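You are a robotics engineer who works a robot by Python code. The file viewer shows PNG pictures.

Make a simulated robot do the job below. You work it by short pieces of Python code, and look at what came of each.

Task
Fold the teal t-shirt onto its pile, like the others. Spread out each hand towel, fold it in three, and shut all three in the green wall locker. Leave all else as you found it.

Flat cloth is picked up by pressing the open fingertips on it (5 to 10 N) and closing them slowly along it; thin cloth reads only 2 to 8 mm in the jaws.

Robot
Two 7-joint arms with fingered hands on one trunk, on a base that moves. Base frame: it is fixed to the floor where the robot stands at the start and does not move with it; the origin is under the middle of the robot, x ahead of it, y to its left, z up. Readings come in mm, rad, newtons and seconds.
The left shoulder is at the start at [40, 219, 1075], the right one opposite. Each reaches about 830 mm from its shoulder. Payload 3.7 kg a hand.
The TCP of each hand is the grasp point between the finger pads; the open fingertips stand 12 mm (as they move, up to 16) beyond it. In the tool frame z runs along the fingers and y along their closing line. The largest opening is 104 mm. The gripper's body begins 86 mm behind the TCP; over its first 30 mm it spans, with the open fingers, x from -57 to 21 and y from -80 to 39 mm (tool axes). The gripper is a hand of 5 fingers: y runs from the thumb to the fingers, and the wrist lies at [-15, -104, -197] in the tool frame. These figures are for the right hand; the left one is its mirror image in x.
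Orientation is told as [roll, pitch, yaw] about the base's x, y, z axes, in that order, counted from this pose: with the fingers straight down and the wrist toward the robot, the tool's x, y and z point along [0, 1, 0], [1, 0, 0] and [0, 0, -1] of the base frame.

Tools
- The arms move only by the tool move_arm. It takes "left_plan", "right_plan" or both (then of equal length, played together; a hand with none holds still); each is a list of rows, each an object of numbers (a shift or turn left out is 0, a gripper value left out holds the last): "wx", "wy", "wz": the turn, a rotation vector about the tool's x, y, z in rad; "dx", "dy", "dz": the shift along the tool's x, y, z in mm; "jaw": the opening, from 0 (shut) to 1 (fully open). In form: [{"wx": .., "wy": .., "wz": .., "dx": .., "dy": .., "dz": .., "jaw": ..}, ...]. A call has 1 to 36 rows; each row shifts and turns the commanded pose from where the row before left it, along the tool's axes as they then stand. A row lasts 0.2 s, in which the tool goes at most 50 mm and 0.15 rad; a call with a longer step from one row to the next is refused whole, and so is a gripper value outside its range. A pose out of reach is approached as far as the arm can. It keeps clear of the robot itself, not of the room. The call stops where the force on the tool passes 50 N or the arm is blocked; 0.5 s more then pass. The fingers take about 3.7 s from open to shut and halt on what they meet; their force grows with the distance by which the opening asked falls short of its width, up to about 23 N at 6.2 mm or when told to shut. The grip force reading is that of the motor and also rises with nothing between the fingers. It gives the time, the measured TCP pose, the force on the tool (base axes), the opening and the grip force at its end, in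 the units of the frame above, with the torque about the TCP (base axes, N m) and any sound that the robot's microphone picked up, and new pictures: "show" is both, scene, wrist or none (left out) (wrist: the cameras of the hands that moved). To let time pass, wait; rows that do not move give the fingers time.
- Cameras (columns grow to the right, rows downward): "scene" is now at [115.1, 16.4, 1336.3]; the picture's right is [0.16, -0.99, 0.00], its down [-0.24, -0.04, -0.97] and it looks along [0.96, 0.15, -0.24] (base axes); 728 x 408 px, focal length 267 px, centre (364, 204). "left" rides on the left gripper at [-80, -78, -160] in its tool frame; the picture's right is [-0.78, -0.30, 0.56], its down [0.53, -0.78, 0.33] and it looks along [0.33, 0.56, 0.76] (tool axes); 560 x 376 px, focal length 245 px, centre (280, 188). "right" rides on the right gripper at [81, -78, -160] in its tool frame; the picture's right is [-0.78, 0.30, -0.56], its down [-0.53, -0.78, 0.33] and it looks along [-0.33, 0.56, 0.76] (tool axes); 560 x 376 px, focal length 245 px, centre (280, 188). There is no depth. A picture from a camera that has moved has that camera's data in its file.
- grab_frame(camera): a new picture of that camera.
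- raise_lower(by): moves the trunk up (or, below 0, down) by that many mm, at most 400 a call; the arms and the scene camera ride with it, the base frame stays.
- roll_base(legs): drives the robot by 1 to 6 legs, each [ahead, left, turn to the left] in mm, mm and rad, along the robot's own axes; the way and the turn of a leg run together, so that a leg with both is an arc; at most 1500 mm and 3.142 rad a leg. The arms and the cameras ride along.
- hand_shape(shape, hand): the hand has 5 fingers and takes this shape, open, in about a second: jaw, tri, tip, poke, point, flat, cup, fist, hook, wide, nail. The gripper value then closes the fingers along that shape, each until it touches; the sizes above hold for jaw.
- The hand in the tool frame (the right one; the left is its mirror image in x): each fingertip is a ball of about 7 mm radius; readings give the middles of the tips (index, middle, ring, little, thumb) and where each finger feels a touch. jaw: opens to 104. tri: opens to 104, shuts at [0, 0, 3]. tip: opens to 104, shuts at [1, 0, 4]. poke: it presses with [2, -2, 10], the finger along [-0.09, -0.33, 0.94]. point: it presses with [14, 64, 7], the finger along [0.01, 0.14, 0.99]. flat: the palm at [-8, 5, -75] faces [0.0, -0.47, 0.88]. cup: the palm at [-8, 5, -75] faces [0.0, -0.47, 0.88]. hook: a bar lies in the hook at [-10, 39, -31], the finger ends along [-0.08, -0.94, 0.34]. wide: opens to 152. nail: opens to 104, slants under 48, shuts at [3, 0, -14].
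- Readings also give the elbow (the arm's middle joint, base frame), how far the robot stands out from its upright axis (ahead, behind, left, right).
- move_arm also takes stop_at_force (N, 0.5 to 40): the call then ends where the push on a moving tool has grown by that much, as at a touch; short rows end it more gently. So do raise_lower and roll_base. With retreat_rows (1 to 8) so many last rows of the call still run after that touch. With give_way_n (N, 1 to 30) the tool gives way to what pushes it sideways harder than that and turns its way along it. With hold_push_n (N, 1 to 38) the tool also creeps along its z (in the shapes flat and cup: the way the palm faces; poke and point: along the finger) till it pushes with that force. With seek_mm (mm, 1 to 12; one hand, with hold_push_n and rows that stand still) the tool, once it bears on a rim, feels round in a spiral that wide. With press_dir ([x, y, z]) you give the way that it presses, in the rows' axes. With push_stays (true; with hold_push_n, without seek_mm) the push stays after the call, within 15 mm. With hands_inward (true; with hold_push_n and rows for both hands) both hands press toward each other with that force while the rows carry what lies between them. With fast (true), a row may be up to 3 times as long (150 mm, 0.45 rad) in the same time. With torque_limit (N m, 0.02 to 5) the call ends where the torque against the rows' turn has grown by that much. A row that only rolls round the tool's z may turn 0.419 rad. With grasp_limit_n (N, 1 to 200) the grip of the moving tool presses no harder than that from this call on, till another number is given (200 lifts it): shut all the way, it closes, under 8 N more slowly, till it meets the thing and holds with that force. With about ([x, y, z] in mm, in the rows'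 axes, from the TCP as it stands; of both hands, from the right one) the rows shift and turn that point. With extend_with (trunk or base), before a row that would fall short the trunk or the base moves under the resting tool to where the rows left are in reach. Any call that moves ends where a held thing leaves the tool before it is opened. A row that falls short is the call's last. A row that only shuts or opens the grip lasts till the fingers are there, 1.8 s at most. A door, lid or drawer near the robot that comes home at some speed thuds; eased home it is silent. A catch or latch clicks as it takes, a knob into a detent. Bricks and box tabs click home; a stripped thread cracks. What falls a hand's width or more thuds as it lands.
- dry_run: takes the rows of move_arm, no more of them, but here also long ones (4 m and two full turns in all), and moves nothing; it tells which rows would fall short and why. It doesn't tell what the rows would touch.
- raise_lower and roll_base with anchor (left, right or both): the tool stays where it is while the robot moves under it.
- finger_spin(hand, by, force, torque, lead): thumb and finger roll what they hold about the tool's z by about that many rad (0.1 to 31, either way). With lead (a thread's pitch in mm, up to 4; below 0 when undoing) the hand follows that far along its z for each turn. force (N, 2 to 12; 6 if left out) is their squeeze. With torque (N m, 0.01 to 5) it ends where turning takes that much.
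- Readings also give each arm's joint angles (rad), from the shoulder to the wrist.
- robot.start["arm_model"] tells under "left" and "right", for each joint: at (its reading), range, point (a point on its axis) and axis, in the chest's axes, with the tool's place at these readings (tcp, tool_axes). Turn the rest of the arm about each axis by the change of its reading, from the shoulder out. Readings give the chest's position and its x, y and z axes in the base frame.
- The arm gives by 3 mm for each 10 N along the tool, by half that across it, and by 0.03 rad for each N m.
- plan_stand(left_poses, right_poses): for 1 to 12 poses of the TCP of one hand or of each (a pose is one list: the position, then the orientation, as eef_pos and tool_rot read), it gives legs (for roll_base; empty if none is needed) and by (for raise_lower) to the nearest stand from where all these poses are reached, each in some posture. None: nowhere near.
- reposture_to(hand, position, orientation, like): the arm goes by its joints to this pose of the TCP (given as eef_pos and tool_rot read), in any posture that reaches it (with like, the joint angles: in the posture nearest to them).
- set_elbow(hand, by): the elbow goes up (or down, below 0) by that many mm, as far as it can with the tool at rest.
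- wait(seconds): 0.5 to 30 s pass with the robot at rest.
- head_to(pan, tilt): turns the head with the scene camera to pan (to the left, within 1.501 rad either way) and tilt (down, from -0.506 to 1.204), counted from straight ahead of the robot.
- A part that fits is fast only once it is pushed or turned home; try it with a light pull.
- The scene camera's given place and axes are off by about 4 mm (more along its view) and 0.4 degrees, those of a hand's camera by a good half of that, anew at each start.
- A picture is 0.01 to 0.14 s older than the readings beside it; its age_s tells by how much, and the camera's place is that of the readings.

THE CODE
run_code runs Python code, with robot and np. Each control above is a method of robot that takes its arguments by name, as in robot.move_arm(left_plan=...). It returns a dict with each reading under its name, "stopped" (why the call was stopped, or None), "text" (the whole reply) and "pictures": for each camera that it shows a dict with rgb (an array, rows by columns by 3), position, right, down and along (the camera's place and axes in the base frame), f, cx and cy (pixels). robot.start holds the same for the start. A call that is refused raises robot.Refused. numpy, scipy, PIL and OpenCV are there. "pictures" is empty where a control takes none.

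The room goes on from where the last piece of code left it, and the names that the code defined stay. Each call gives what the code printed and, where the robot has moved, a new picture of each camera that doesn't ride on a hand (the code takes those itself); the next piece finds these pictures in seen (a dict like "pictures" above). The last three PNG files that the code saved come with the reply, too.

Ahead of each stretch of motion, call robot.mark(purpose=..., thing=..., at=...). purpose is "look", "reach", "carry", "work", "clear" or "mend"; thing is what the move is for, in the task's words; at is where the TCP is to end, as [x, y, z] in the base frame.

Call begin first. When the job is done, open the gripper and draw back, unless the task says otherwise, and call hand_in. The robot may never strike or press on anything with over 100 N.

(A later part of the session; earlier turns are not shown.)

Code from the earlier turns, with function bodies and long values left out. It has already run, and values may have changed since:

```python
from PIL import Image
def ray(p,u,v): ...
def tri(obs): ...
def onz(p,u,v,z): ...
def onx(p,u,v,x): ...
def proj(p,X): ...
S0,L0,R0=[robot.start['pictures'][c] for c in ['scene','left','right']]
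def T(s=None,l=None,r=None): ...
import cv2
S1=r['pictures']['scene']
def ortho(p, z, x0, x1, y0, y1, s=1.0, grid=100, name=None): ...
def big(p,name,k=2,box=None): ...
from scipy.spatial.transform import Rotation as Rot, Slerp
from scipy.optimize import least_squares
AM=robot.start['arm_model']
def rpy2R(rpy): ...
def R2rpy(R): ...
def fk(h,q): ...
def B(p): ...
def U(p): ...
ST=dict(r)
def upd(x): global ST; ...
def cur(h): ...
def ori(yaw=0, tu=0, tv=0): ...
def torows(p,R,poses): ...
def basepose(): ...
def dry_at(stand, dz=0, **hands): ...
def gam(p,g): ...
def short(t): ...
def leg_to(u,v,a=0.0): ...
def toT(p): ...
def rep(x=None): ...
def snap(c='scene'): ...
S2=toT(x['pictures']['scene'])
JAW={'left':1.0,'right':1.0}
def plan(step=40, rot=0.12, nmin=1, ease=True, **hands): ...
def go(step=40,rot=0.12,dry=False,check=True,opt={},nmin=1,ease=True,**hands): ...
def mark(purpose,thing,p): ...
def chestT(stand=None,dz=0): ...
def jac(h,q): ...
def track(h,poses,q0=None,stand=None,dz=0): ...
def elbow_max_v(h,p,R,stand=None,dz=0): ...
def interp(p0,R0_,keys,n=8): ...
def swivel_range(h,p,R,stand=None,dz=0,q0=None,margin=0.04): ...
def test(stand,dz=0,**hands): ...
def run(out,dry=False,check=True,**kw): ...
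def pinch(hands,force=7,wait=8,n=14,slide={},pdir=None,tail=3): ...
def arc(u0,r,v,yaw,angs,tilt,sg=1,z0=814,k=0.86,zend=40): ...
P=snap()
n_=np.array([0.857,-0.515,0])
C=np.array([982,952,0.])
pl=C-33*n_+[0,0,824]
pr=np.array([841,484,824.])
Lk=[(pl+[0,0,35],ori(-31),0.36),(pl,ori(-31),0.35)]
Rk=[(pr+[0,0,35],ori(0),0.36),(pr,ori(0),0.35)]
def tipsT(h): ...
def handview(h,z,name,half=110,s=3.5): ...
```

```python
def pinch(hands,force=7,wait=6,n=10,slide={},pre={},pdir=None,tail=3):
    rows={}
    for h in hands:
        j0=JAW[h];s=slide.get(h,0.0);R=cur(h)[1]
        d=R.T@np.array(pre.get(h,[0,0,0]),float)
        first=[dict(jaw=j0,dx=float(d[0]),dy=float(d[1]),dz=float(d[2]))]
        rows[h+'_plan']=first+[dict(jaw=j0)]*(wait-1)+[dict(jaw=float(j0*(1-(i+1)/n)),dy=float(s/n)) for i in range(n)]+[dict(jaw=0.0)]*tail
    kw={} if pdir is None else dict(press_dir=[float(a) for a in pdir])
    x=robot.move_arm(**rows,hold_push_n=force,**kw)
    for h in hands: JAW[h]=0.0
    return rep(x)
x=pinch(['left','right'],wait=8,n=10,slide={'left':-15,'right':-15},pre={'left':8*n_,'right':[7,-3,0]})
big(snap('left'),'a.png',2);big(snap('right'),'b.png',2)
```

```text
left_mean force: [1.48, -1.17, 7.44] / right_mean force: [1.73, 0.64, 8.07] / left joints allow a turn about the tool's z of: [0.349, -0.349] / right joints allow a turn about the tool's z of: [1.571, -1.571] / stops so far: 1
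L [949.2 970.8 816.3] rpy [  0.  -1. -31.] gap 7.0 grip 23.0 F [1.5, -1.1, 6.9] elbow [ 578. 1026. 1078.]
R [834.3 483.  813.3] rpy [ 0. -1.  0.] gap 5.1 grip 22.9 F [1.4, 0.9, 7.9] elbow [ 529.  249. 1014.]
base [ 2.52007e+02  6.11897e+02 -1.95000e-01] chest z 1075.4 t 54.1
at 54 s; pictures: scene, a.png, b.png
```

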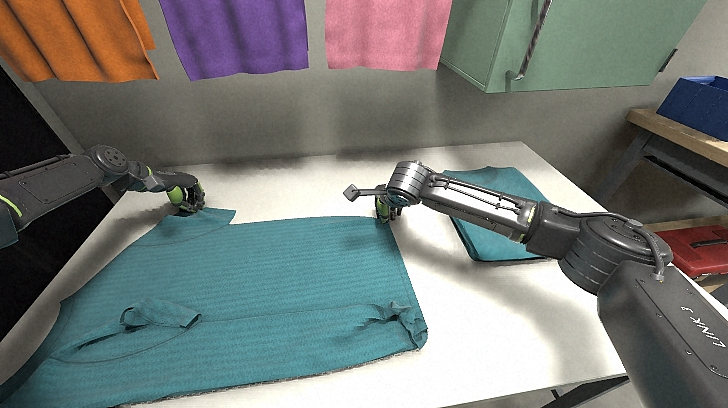

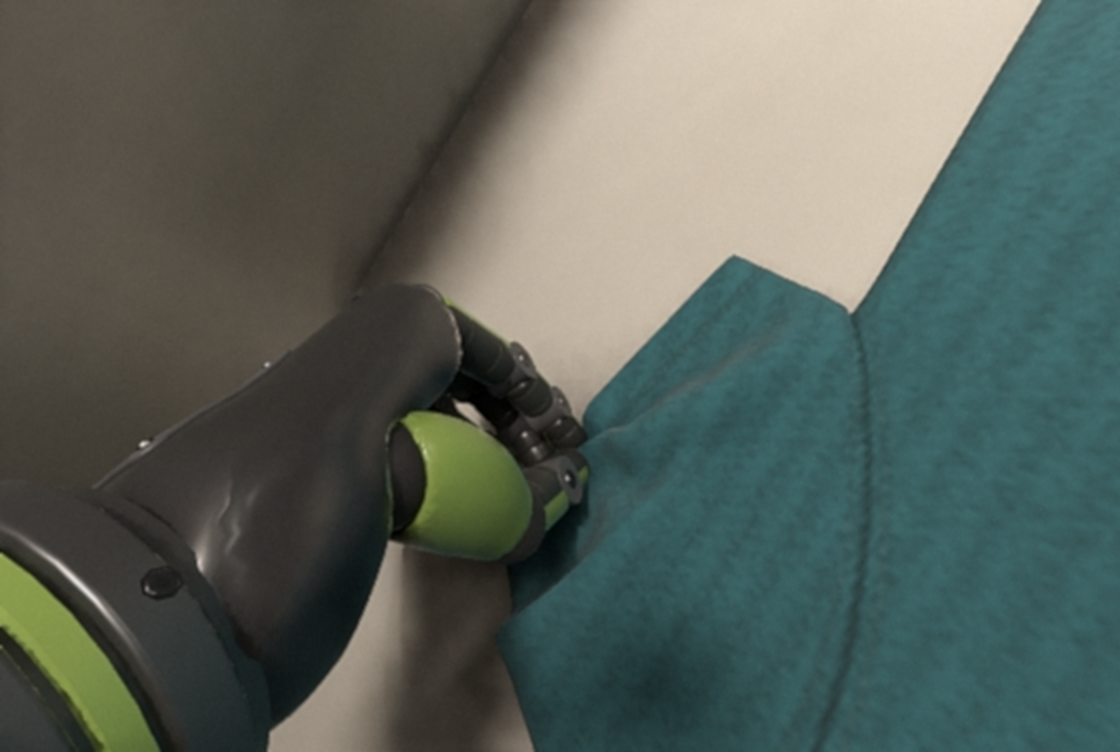

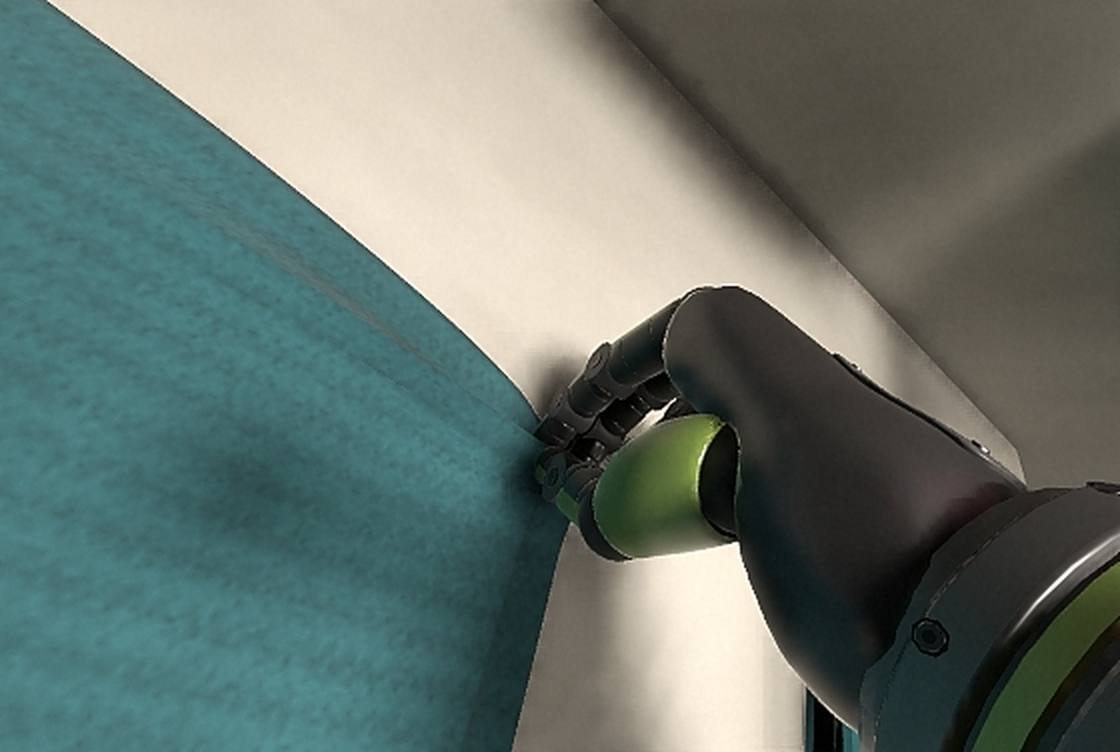

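```python
P=snap();ortho(P,798,380,1100,300,1300,1.4,name='a.png')
im=np.array(Image.fromarray(P['rgb']).resize((728*4,408*4),Image.LANCZOS))
for h in('left','right'):
    for t in tipsT(h):
        q=proj(P,t)*4;cv2.circle(im,(int(q[0]),int(q[1])),9,(255,0,255),1,cv2.LINE_AA)
Image.fromarray(im[550:1000,550:1750]).save('b.png')
```

```text
at 54 s; pictures: a.png, b.png
```

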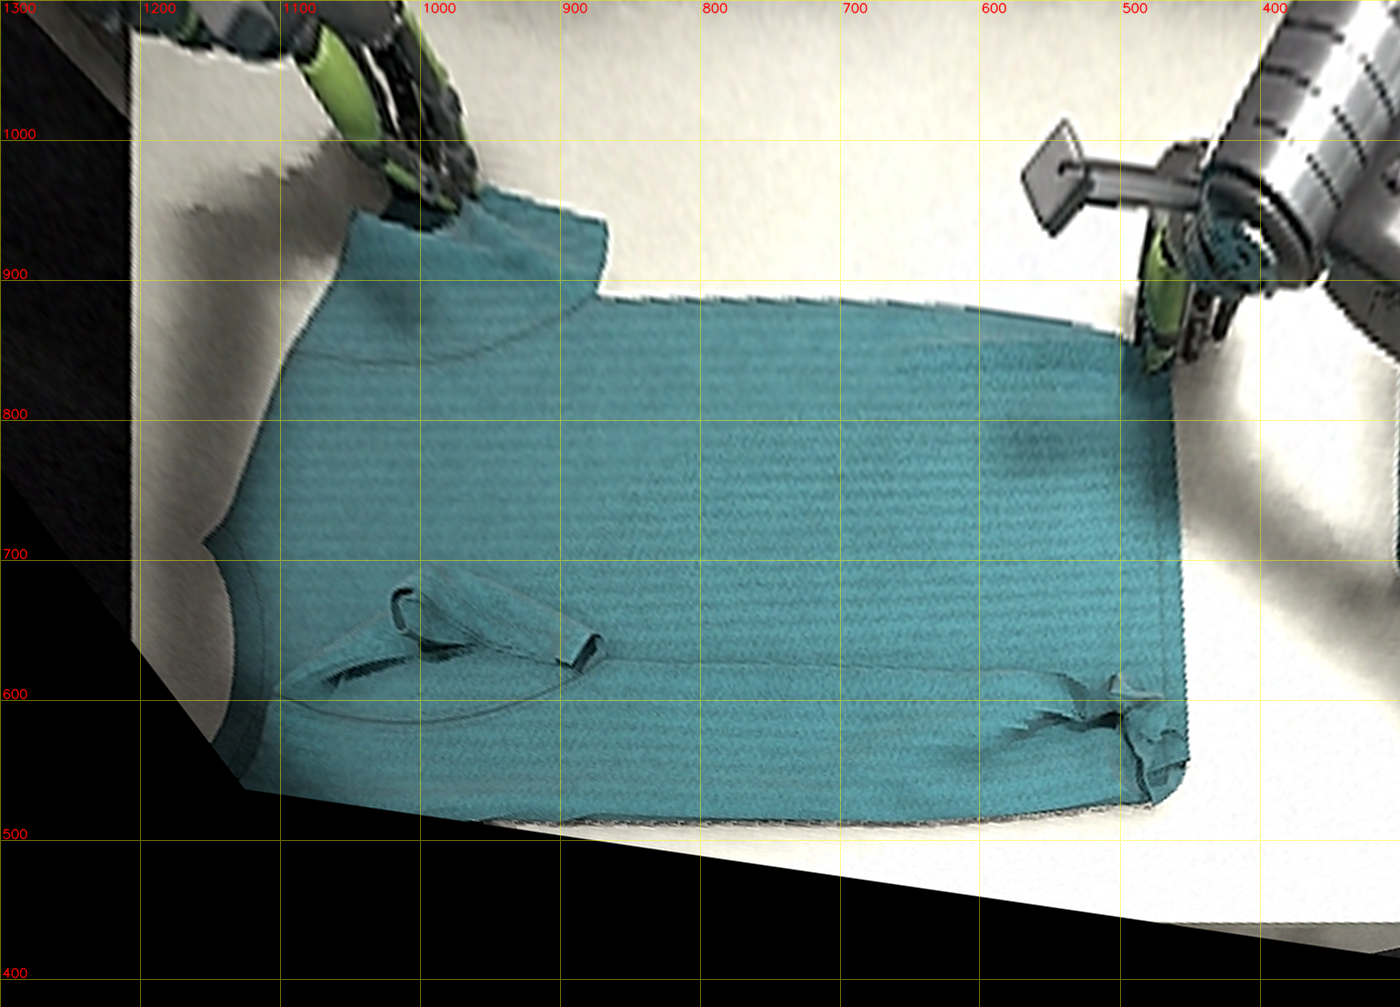

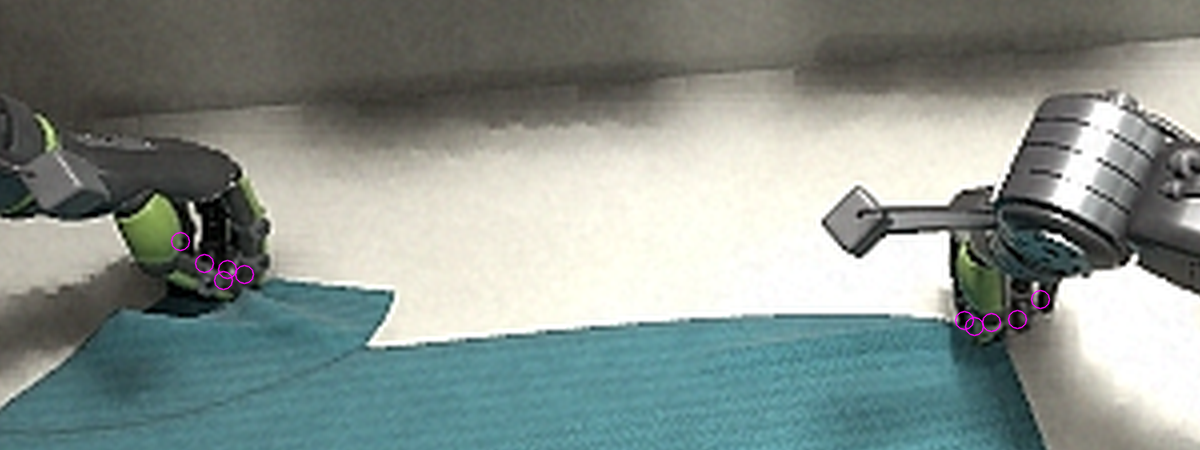

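```python
_snap=snap
def snap(c='scene'):
    P=_snap(c)
    if c=='scene': P['cy']=P['cy']+1.8;P['cx']=P['cx']+0.5
    return P
def arc2(p0,p1,yaw,angs,tilts,h,axis='u'):
    p0=np.array(p0,float);p1=np.array(p1,float);ks=[]
    for a,t in zip(angs,tilts):
        s=(1-np.cos(np.radians(a)))/2;p=p0+(p1-p0)*s;p[2]+=h*np.sin(np.radians(a))
        ks.append((p,ori(yaw,t) if axis=='u' else ori(yaw,0,t)))
    return ks
angs=[30,60,90,120,150,180];tl=[3,12,22,32,38,40]
Lk=arc2(cur('left')[0],[622,975,838],-31,angs,tl,132);Rk=arc2(cur('right')[0],[742,482,830],0,angs,tl,36)
mark('work','teal t-shirt',[622,975,838])
go(step=22,rot=0.1,left=Lk,right=Rk)
P=snap();big(P,'c.png',2);ortho(P,806,380,1100,300,1300,1.4,name='a.png');big(snap('right'),'b.png',2)
```

```text
left joints allow a turn about the tool's z of: [3.316, -0.698] / right joints allow a turn about the tool's z of: [1.571, -1.92] / stops so far: 1
L [621.6 975.9 835.4] rpy [ 23. -33. -38.] gap 1.3 grip 23.1 F [0.0, -0.3, 0.1] elbow [ 143. 1053.  978.]
R [741.1 481.4 826.5] rpy [ -0. -39.   0.] gap 2.1 grip 22.9 F [-0.2, 0.3, -0.4] elbow [456. 185. 947.]
base [ 2.52007e+02  6.11897e+02 -1.95000e-01] chest z 1074.7 t 60.1
at 60 s; pictures: scene, c.png, a.png, b.png
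```

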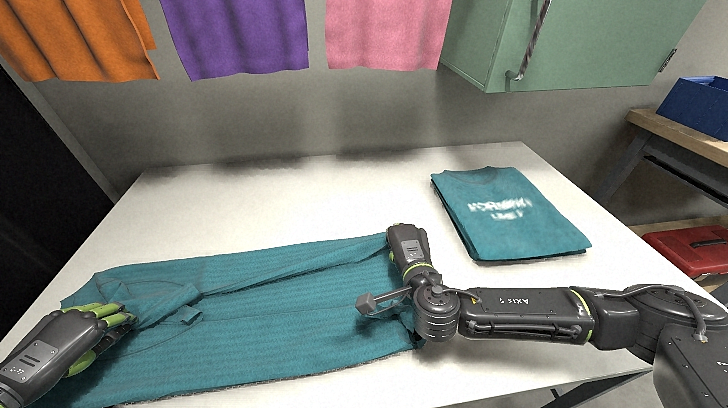

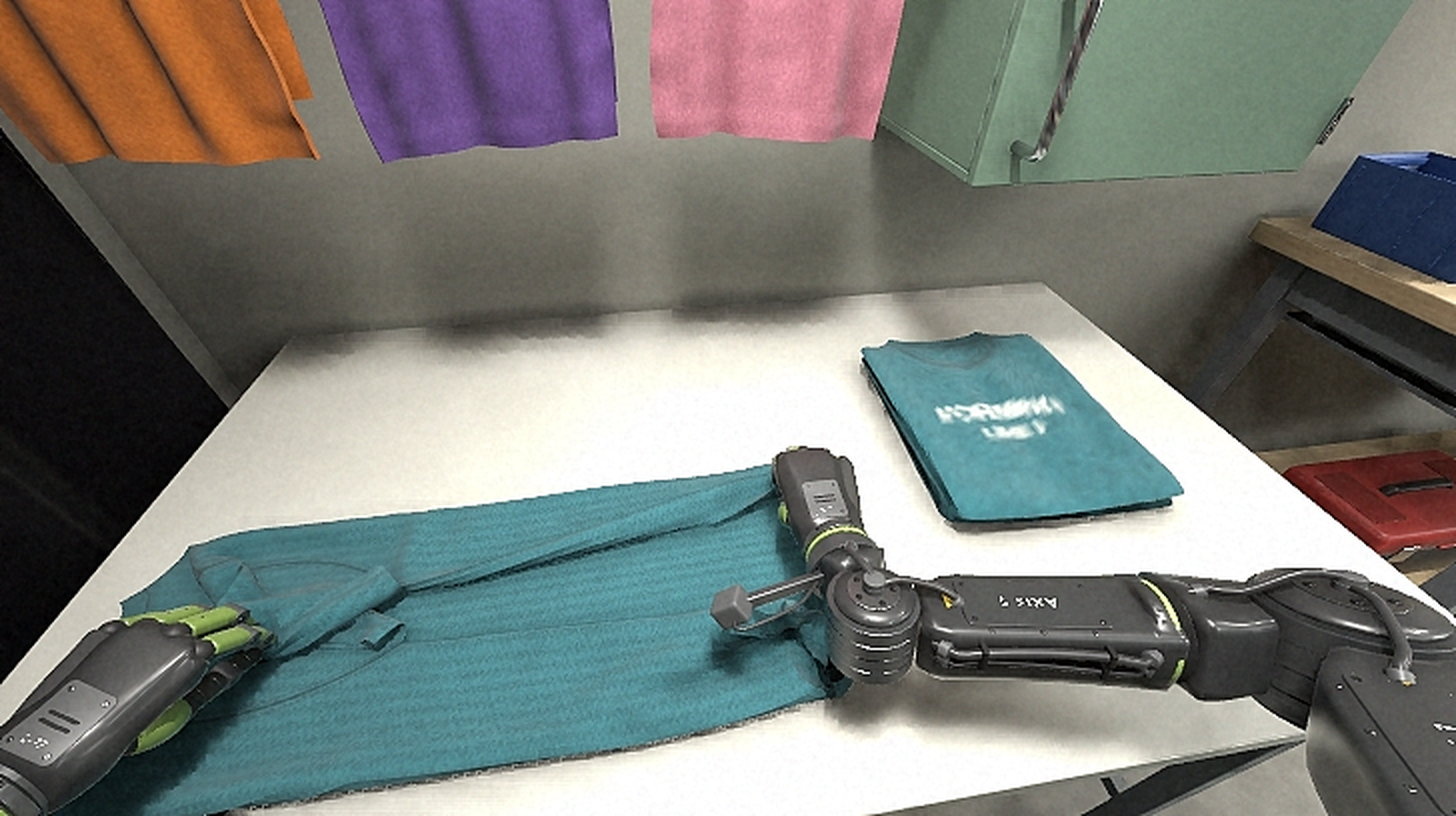

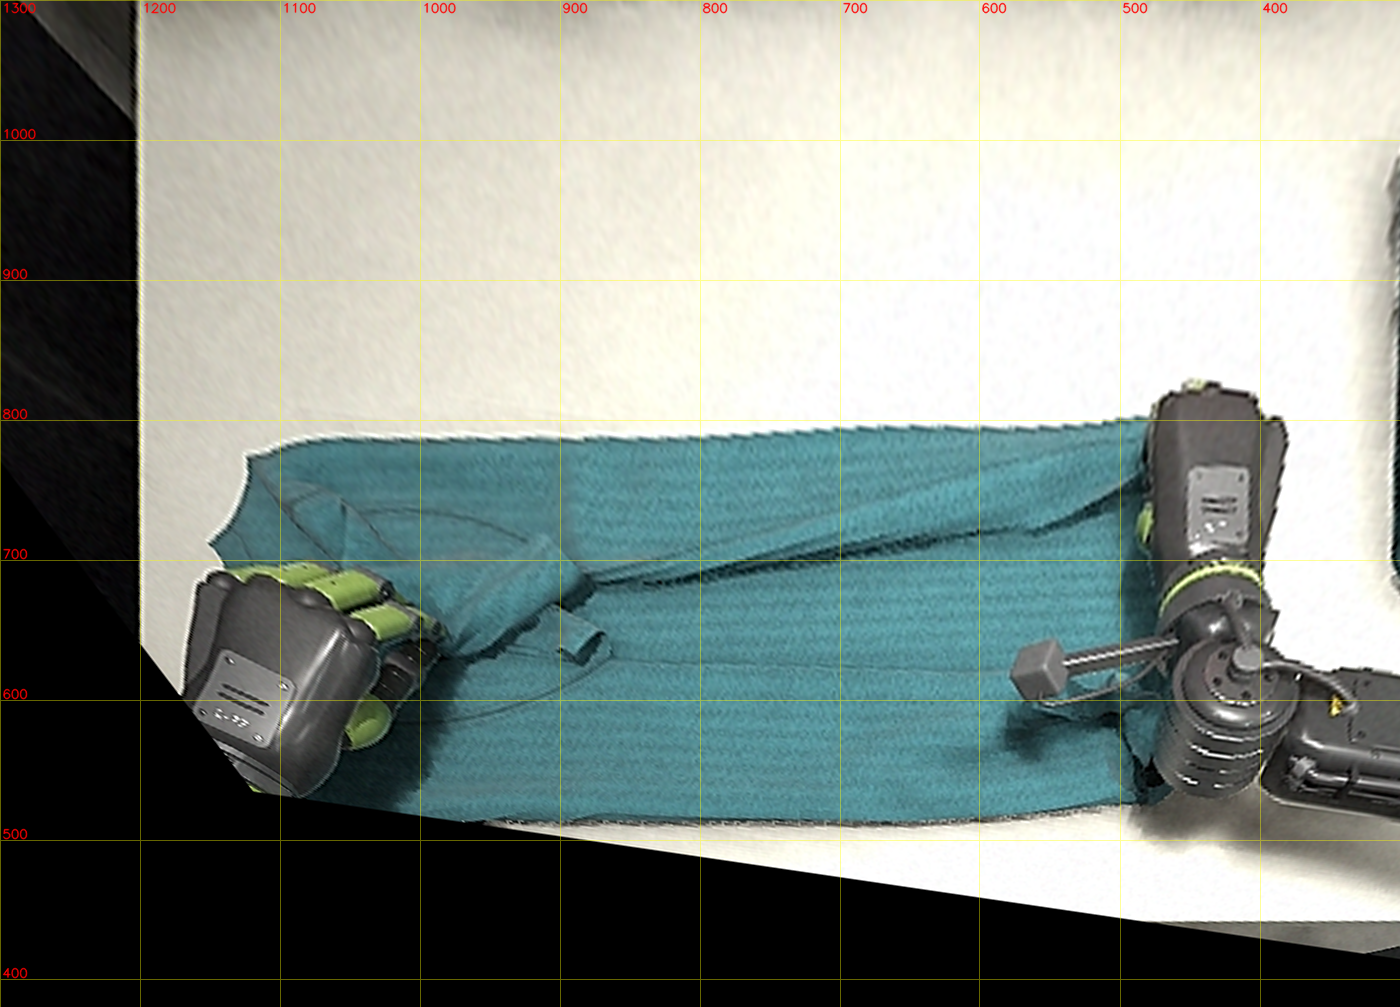

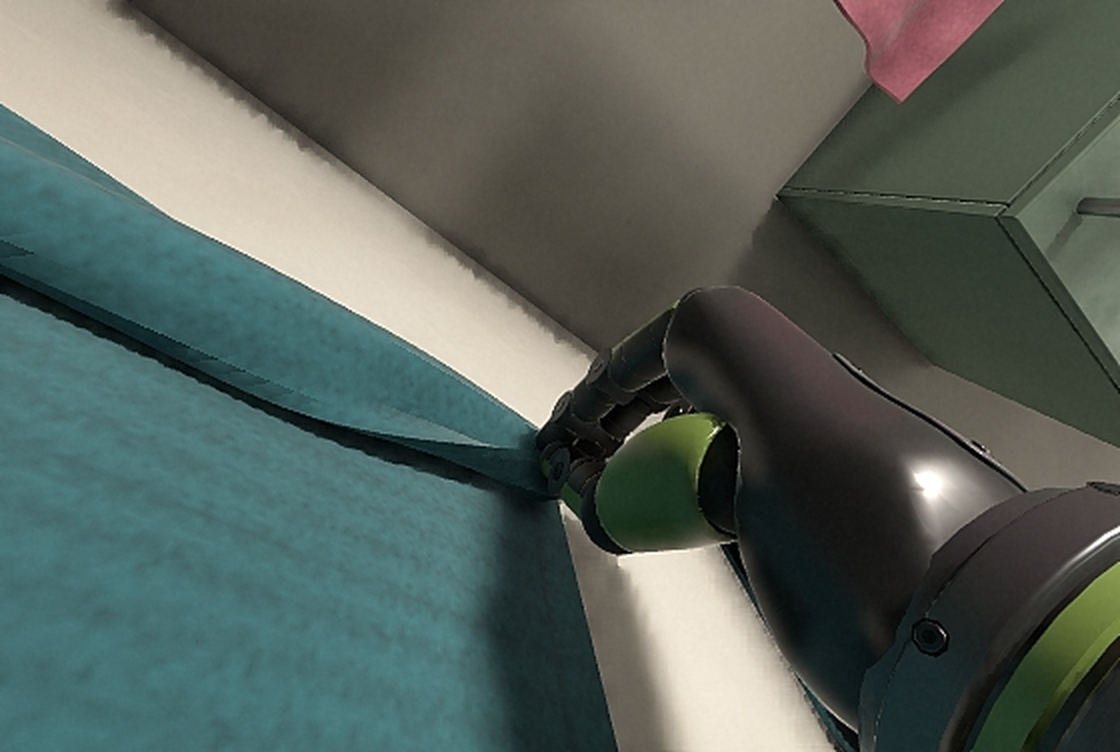

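```python
go(step=10,left=[([619,975,834],None)],right=[([727,481,824],None)])
mark('clear','teal t-shirt',[640,960,950])
go(step=10,nmin=6,ease=False,left=[([612,975,836],None,0.35)],right=[([719,481,828],None,0.35)])
go(step=35,rot=0.13,left=[([600,972,875],ori(-31,35)),([590,950,960],ori(0,5))],right=[([700,481,870],ori(0,33)),([660,520,960],ori(20,5))])
P=snap();big(P,'c.png',2);ortho(P,808,380,1100,300,1300,1.4,name='a.png');big(snap('right'),'b.png',2)
```

```text
left joints allow a turn about the tool's z of: [3.316, -0.698] / right joints allow a turn about the tool's z of: [1.571, -1.92] / stops so far: 1
L [619.6 974.6 834.1] rpy [ 23. -33. -38.] gap 1.3 grip 23.7 F [0.1, -0.1, 0.0] elbow [ 142. 1054.  984.]
R [726.5 480.4 823.7] rpy [ -0. -39.   0.] gap 2.1 grip 22.7 F [0.4, 0.1, -0.1] elbow [450. 182. 944.]
base [ 2.52007e+02  6.11897e+02 -1.95000e-01] chest z 1076.2 t 61.1
    left joints allow a turn about the tool's z of: [3.142, -0.698] / right joints allow a turn about the tool's z of: [1.571, -1.92] / stops so far: 1
L [611.9 975.8 835.7] rpy [ 23. -33. -38.] gap 35.0 grip 0.1 F [0.3, -0.3, -0.1] elbow [ 136. 1055.  997.]
R [719.6 481.8 828.8] rpy [ -0. -39.   0.] gap 35.1 grip 0.0 F [0.7, 0.0, 1.1] elbow [450. 181. 944.]
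base [ 2.52007e+02  6.11897e+02 -1.95000e-01] chest z 1075.8 t 63.0
8 rows; DRY: left hand would fall short: row 3, 4, 5, 6, 7 (row 3: joint 4 at its end (1 is at the shoulder); short by 10.0 mm and 0.07 rad; the last pose is in reach with the trunk moved by -50.0 mm; with extend_with the robot looks for a pla
Traceback (most recent call last):
  File "code25", line 5, in <module>
    go(step=35,rot=0.13,left=[([600,972,875],ori(-31,35)),([590,950,960],ori(0,5))],right=[([700,481,870],ori(0,33)),([660,520,960],ori(20,5))])
    ~~^^^^^^^^^^^^^^^^^^^^^^^^^^^^^^^^^^^^^^^^^^^^^^^^^^^^^^^^^^^^^^^^^^^^^^^^^^^^^^^^^^^^^^^^^^^^^^^^^^^^^^^^^^^^^^^^^^^^^^^^^^^^^^^^^^^^^^^^^^
  File "code10", line 53, in go
    return run(plan(step,rot,nmin,ease,**hands),dry,check,**opt)
  File "code14", line 10, in run
    return _run(out,dry,check,**kw)
  File "code10", line 44, in run
    if not dry: raise RuntimeError('not in reach')
                ^^^^^^^^^^^^^^^^^^^^^^^^^^^^^^^^^^
RuntimeError: not in reach
at 63 s; pictures: scene
```

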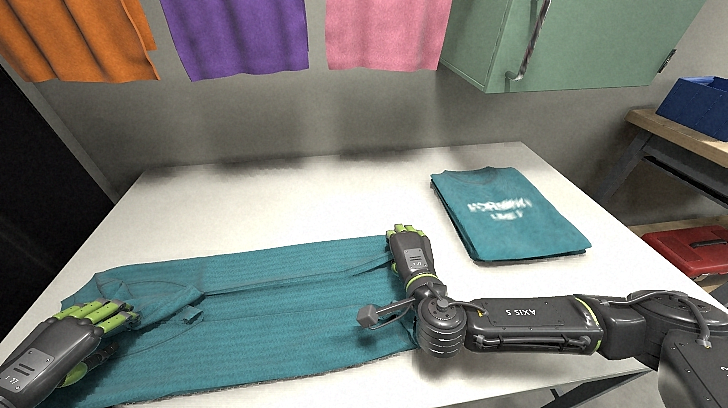

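```python
go(step=35,rot=0.13,left=[([622,975,875],ori(-31,30)),([690,860,950],ori(0,0))],right=[([712,481,870],ori(0,30)),([770,440,950],ori(15,0))])
P=snap();big(P,'c.png',2);ortho(P,808,380,1100,300,1300,1.4,name='a.png');big(snap('left'),'b.png',2)
```

```text
8 rows; DRY: left hand would fall short: row 6, 7, 8 (row 6: joint 2, 4, 5 at its end (1 is at the shoulder); short by 34.0 mm and 0.14 rad; another posture of the arm reaches the last pose; with extend_with the robot looks for a place from wh
Traceback (most recent call last):
  File "code26", line 2, in <module>
    go(step=35,rot=0.13,left=[([622,975,875],ori(-31,30)),([690,860,950],ori(0,0))],right=[([712,481,870],ori(0,30)),([770,440,950],ori(15,0))])
    ~~^^^^^^^^^^^^^^^^^^^^^^^^^^^^^^^^^^^^^^^^^^^^^^^^^^^^^^^^^^^^^^^^^^^^^^^^^^^^^^^^^^^^^^^^^^^^^^^^^^^^^^^^^^^^^^^^^^^^^^^^^^^^^^^^^^^^^^^^^^
  File "code10", line 53, in go
    return run(plan(step,rot,nmin,ease,**hands),dry,check,**opt)
  File "code14", line 10, in run
    return _run(out,dry,check,**kw)
  File "code10", line 44, in run
    if not dry: raise RuntimeError('not in reach')
                ^^^^^^^^^^^^^^^^^^^^^^^^^^^^^^^^^^
RuntimeError: not in reach
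at 63 s; pictures: scene
```

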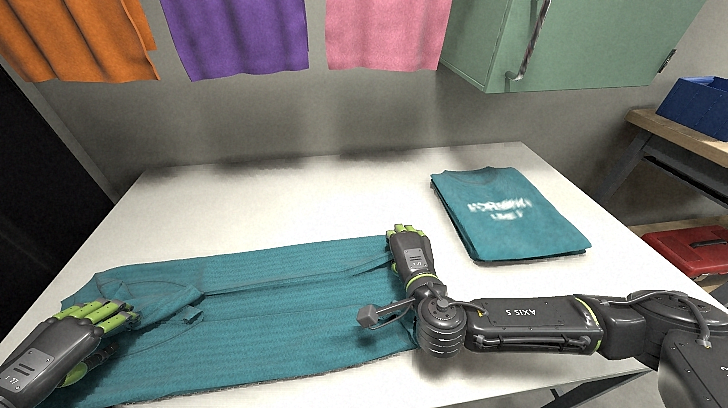

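```python
print(ST['left_joint angles'],ST['right_joint angles'])
for ks in ([([625,975,875],ori(-31,28)),([740,950,950],ori(-20,0))],
           [([630,975,875],ori(-31,28)),([740,940,930],ori(-20,5)),([780,760,950],ori(0,0))],
           [([630,975,875],ori(-31,28)),([740,940,930],ori(-20,5)),([780,620,950],ori(15,0))]):
    go(step=35,rot=0.13,left=ks,dry=True)
    tr=track('left',plan(35,0.13,left=ks)['left']);print(tr[-1][0].round(2),tr[-1][1][3].round(),max(t[1][3][1] for t in tr).round())
```

```text
[1.843, 2.546, -2.213, 2.342, 2.1, -0.243, -1.442] [1.066, 0.614, -1.655, 2.182, -0.321, -1.398, 1.588]
7 rows; DRY: every row is in reach
[-0.04  2.41 -0.43  1.98  2.65 -0.33 -0.45] [ 402. 1029. 1306.] 1102.0
12 rows; DRY: every row is in reach
[-0.49  2.57  0.37  2.05  1.46 -0.68  1.46] [ 507.  955. 1306.] 1105.0
17 rows; DRY: left hand would fall short: row 16, 17 (row 16: joint 1, 2 at its end (1 is at the shoulder); short by 12.0 mm and 0.017 rad; another posture of the arm reaches the last pose; with extend_with the robot looks for a place from whic
[-1.15  2.56  1.3   1.89  1.25 -1.49  1.77] [ 614.  924. 1185.] 1104.0
at 63 s; pictures: scene
```

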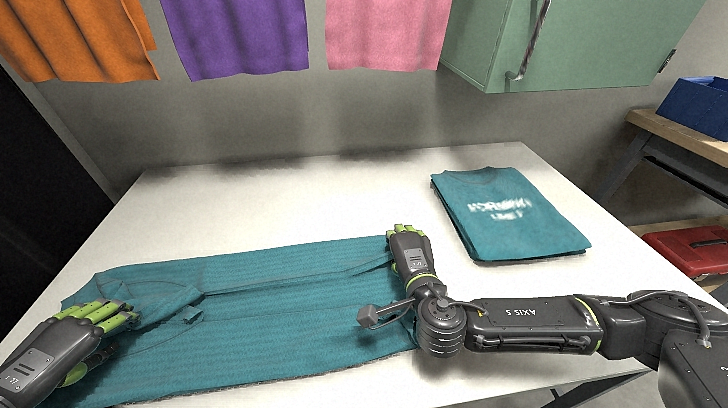

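```python
go(step=35,rot=0.13,left=[([625,975,875],ori(-31,28)),([665,965,925],ori(-28,15))],right=[([712,481,870],ori(0,30)),([790,400,950],ori(20,0))])
print(ST['left_joint angles'])
P=snap();big(P,'c.png',2);ortho(P,808,380,1100,300,1300,1.4,name='a.png');big(snap('left'),'b.png',2)
```

```text
left joints allow a turn about the tool's z of: [2.269, -0.524] / right joints allow a turn about the tool's z of: [2.443, -1.745] / stops so far: 1
L [664.9 964.7 924.4] rpy [  7. -13. -29.] gap 35.0 grip 0.1 F [0.2, -0.3, -0.2] elbow [ 290. 1081. 1253.]
R [789.8 399.3 949.3] rpy [ 0. -0. 20.] gap 35.7 grip 0.0 F [0.2, 0.3, -0.2] elbow [ 474.  166. 1083.]
base [ 2.52007e+02  6.11897e+02 -1.95000e-01] chest z 1076.5 t 66.0
[0.553, 2.306, -0.988, 2.314, 2.377, -0.101, -0.686]
at 66 s; pictures: scene, c.png, a.png, b.png
```

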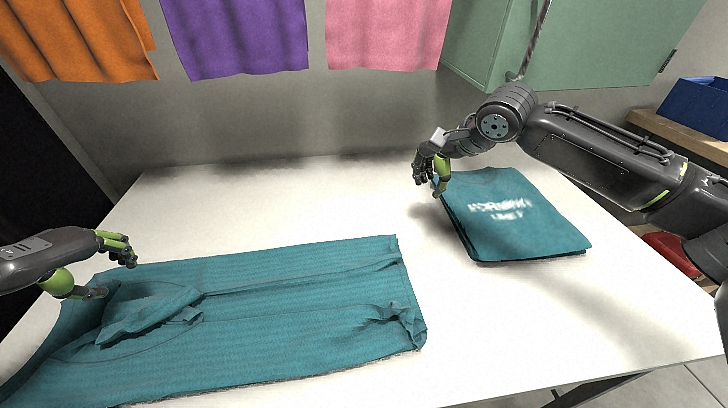

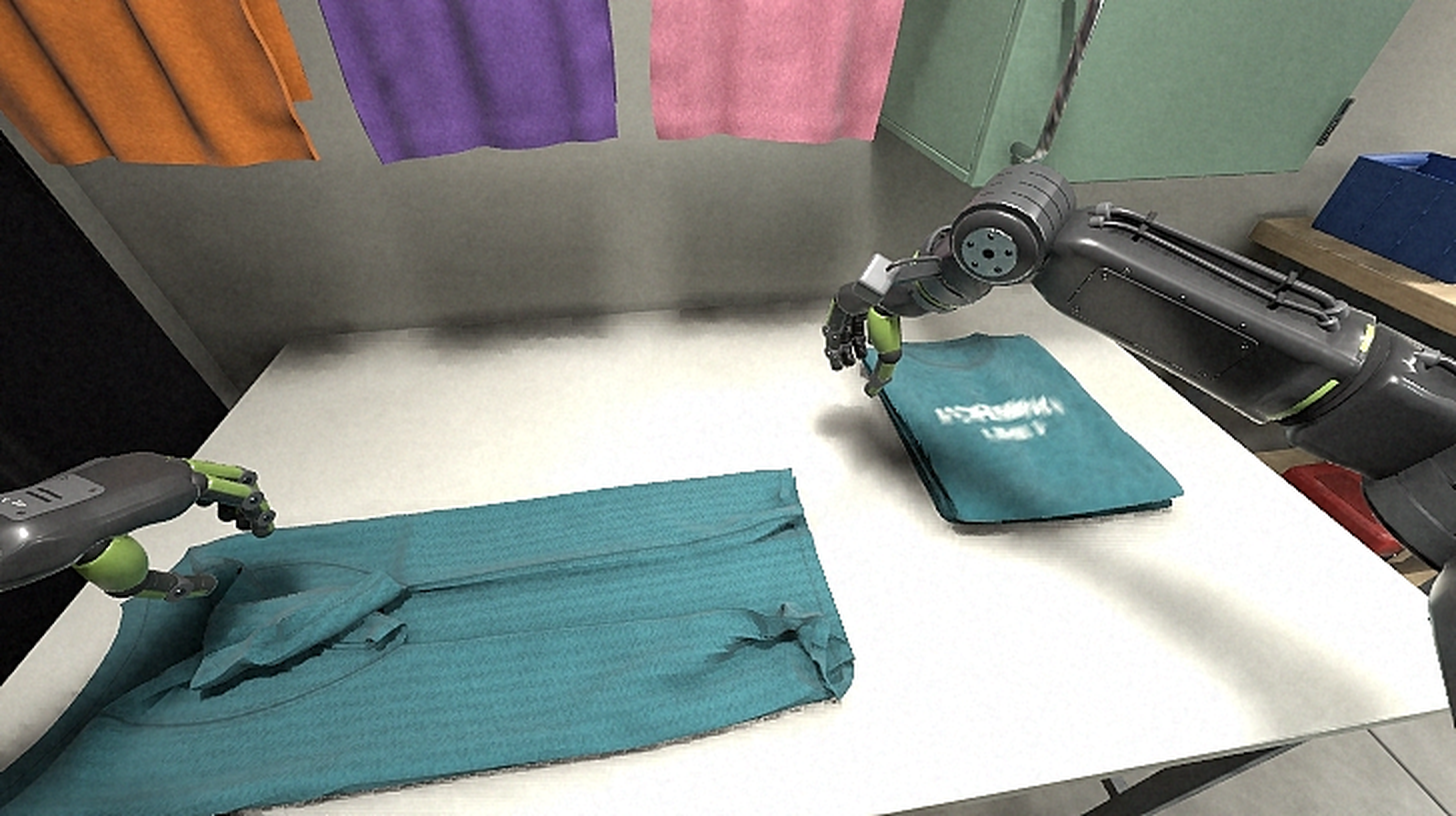

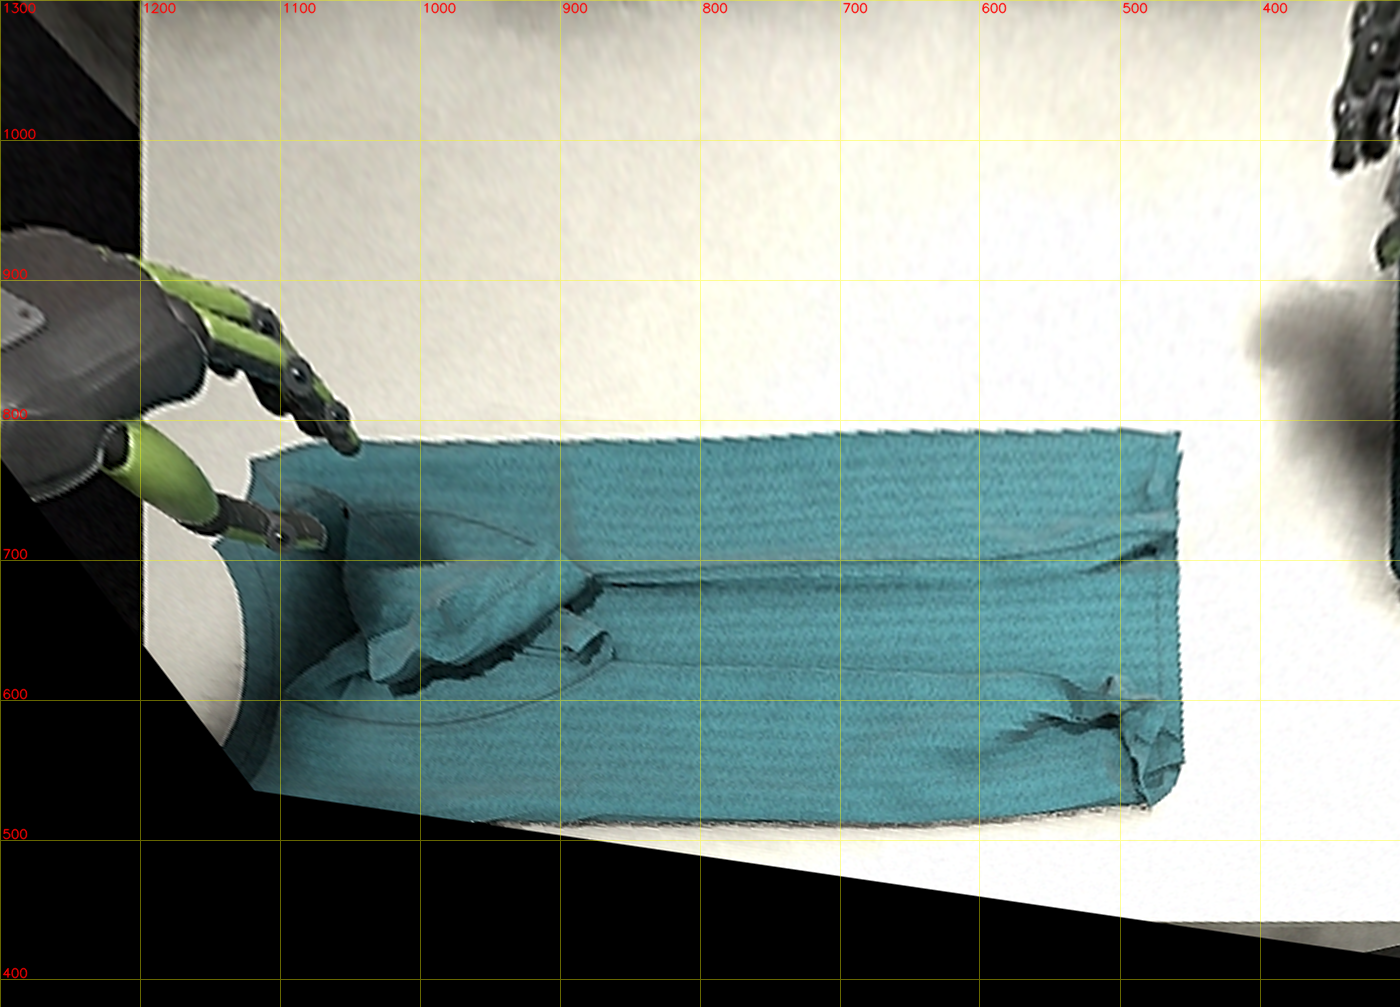

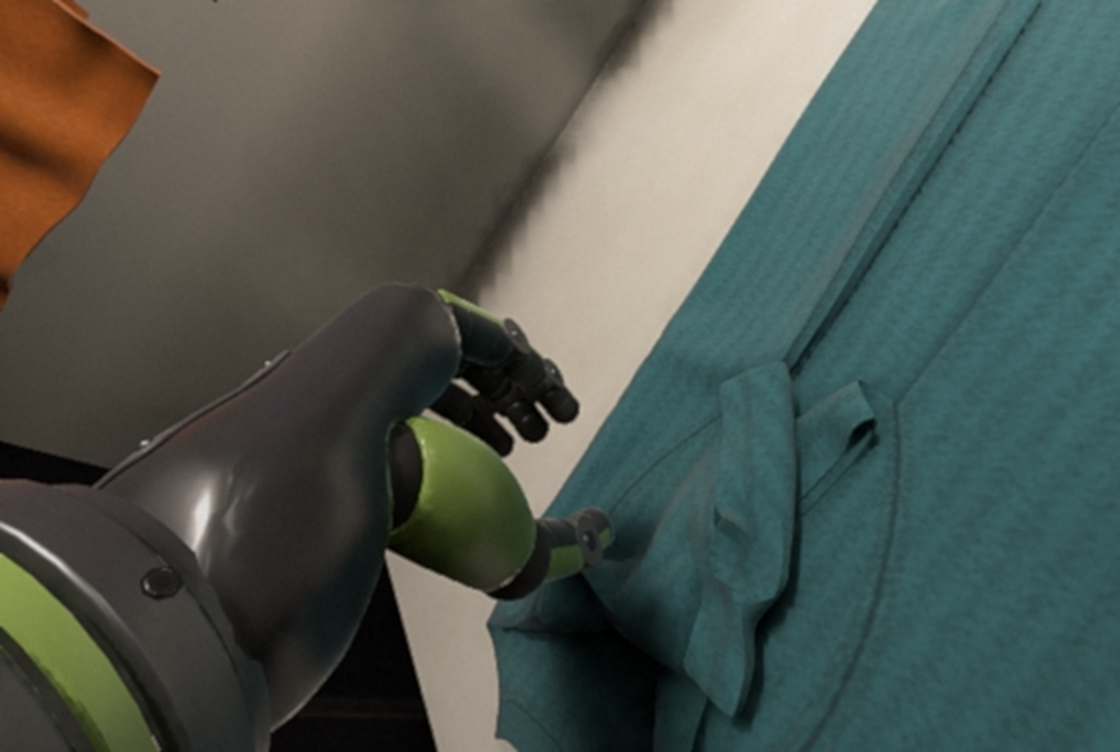

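```python
PL=snap('left');PR=snap('right')
for nm,a,b in (('far slv corner',(787,361),(387,567)),('tip',(735,717),(192,688)),('near roll',(860,381),(372,608)),('armpit near',(896,403),(406,644)),('armpit far',(795,362),(405,588)),('shoulder far',(488,623),(190,546))):
    print(nm,tri([(PL,a[0]/2,a[1]/2),(P,b[0]/2,b[1]/2)]))
def fix(p):
    q=toT(p) ;q['cy']+=1.8;q['cx']+=0.5;return q
S0T,S1T=fix(S0),fix(S1);S2T=dict(S2);S2T['cy']+=1.8;S2T['cx']+=0.5
for nm,a,b,c in (('FR',(766,703),(1296,447),(1184,493)),('BL',(628,555),(991,307),(863,350)),('FL',(563,680),(1070,439),(953,510)),('BR',(776,563),(1158,311),(1028,336)),('neckR',(742,557),(1103,305),(977,333))):
    print(nm,tri([(S0T,a[0]/2,a[1]/2),(S2T,b[0]/2,b[1]/2),(P,c[0]/2,c[1]/2)]))
big(P,'a.png',5,(410,150,610,280))
```

```text
far slv corner (array([673.3, 874.1, 850.8]), [9.5, 9.5])
tip (array([ 605. , 1015.5,  826.6]), [0.5, 0.5])
near roll (array([633. , 872.8, 855. ]), [6.3, 6.3])
armpit near (array([632.9, 863.4, 802. ]), [1.2, 1.2])
armpit far (array([675.7, 867.9, 825.8]), [0.5, 0.5])
shoulder far (array([ 772.5, 1119.6,  810.6]), [0.6, 0.6])
FR (array([671.8,  34.3, 828.2]), [2.3, 1.6, 1.2])
BL (array([979.6, 307.1, 839.1]), [0.3, 1.6, 1.6])
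FL (array([683.6, 301.3, 824. ]), [3.3, 2.8, 5.6])
BR (array([985.7,  34.7, 836.2]), [2.4, 2.1, 1.5])
neckR (array([1020.9,   99.6,  824.8]), [1.7, 1.5, 0.9])
at 66 s; pictures: a.png
```

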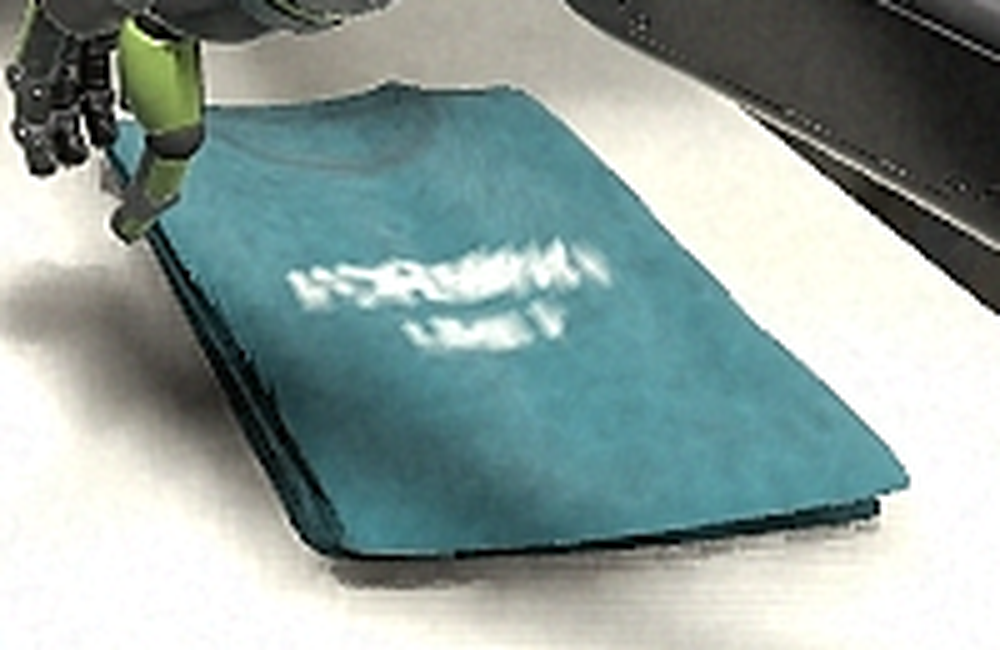

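```python
print('bench legs',[U(onz(R0,u/2,v/2,0)).round() for u,v in [(450,565),(510,425)]],'table leg',U(onz(R0,262/2,552/2,0)).round(), 'bench top corner',T((1067,503),None,None) if 0 else '')
def ik(h,p,R,stand=None,dz=0,seeds=None,qpref=None):
    c,A=chestT(stand,dz);pl=A.T@(np.array(p,float)-c);Rl=A.T@R
    lo,hi=np.array(AM[h]['range']).T
    qpref=np.array([0.9,0.7,-0.9,1.5,0.3,-0.9,0.5]) if qpref is None else np.array(qpref)
    def f(q,w):
        P,Q,pts=fk(h,q);return np.r_[(pl-P)/100,3*Rot.from_matrix(Rl@Q.T).as_rotvec(),w*(q-qpref)*np.array([1,1,1,0,.3,.5,.3])]
    s=least_squares(f,np.clip(qpref,lo+.11,hi-.11),bounds=(lo+.1,hi-.1),args=(0.1,))
    s=least_squares(f,s.x,bounds=(lo+.05,hi-.05),args=(0.002,))
    return s.x,A@fk(h,s.x)[2][3]+c,np.linalg.norm(s.fun[:6])
def summ(h,tr):
    q=np.array([t[0] for t in tr]);lo,hi=np.array(AM[h]['range']).T
    m=np.minimum(q-lo,hi-q).min(0);E=np.array([t[1][3] for t in tr])
    print('  ',h,'err',round(max(t[2] for t in tr),3),'margins',m.round(2),'q_end',q[-1].round(2),'elbow end',E[-1].round(),'max v',E[:,1].max().round(),'min z',E[:,2].min().round())
for hd in (1.05,1.25):
  for vb0,mv in ((620,400),(600,420)):
    print(hd,vb0,mv)
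    for h,u in (('left',535),('right',760)):
        st=(250,vb0,hd);q,e,err=ik(h,[u,1090,900],ori(90),st)
        ks=[([u,1090,814],ori(90)),([u,1010,1000],ori(90,0,10)),([u,480+mv,840],ori(90,0,40))]
        tr=track(h,interp(np.array([u,1090,900.]),ori(90),ks,6),q0=q,stand=st);print('  q0',q.round(2),e.round(),round(err,3));summ(h,tr)
```

```text
bench legs [array([ 626., -604.,    0.]), array([1153., -622.,    0.])] table leg [ 474. -107.    0.] bench top corner 
1.05 620 400
  q0 [ 1.33  0.03 -1.18  1.39  0.57 -1.96  1.54] [ 243. 1028. 1011.] 0.0
   left err 0.302 margins [1.09 0.08 0.54 0.72 1.73 0.   0.47] q_end [ 1.71 -0.32 -2.03  1.79  0.9  -2.01  2.54] elbow end [ 326.  961. 1110.] max v 1031.0 min z 967.0
  q0 [ 1.26  0.51 -0.82  1.1   1.11 -1.29 -0.14] [ 719.  713. 1003.] 0.0
   right err 0.001 margins [0.91 0.91 1.72 0.53 1.11 0.64 2.28] q_end [-0.25  1.05  0.11  1.96  1.75 -0.36 -0.73] elbow end [690. 392. 921.] max v 711.0 min z 921.0
1.05 600 420
  q0 [ 1.26 -0.   -1.05  1.34  0.42 -1.96  1.41] [ 247. 1000.  991.] 0.0
   left err 0.191 margins [1.13 0.04 0.48 0.81 1.79 0.01 0.47] q_end [ 1.72 -0.36 -2.09  1.71  0.91 -2.    2.53] elbow end [ 333.  932. 1111.] max v 1013.0 min z 947.0
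  q0 [ 1.3   0.44 -0.83  0.97  1.1  -1.27 -0.18] [ 707.  713. 1011.] 0.0
   right err 0.001 margins [1.26 0.84 1.72 0.6  1.07 0.65 2.36] q_end [ 0.11  1.22 -0.36  1.9   1.79 -0.15 -0.64] elbow end [731. 406. 964.] max v 711.0 min z 956.0
1.25 620 400
  q0 [ 1.25 -0.29 -1.04  1.15  0.31 -1.88  1.31] [246. 966. 993.] 0.0
   left err 0.328 margins [1.19 0.01 0.6  0.78 1.94 0.01 0.69] q_end [ 1.55 -0.39 -1.96  1.71  0.59 -1.99  2.3 ] elbow end [ 275.  955. 1064.] max v 980.0 min z 949.0
  q0 [ 1.13  0.85 -0.75  1.35  1.17 -1.31 -0.02] [752. 711. 996.] 0.0
   right err 0.002 margins [1.6  0.73 1.2  0.43 1.13 0.7  2.85] q_end [ 0.6   1.82 -1.37  2.05  1.41  0.53 -0.01] elbow end [ 757.  462. 1127.] max v 708.0 min z 963.0
1.25 600 420
  q0 [ 1.27 -0.29 -1.02  1.08  0.31 -1.83  1.28] [246. 948. 999.] 0.0
   left err 0.227 margins [1.27 0.   0.59 0.88 2.05 0.   0.75] q_end [ 1.51 -0.4  -1.97  1.62  0.53 -2.    2.24] elbow end [ 277.  932. 1052.] max v 964.0 min z 955.0
  q0 [ 1.17  0.78 -0.76  1.26  1.15 -1.3  -0.05] [743. 711. 998.] 0.0
   right err 0.001 margins [1.   0.77 0.13 0.49 1.47 0.68 2.27] q_end [ 1.97  1.8  -2.43  2.    1.15  0.16  0.11] elbow end [ 751.  425. 1040.] max v 708.0 min z 963.0
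at 66 s; pictures: none, as the robot has not moved
```

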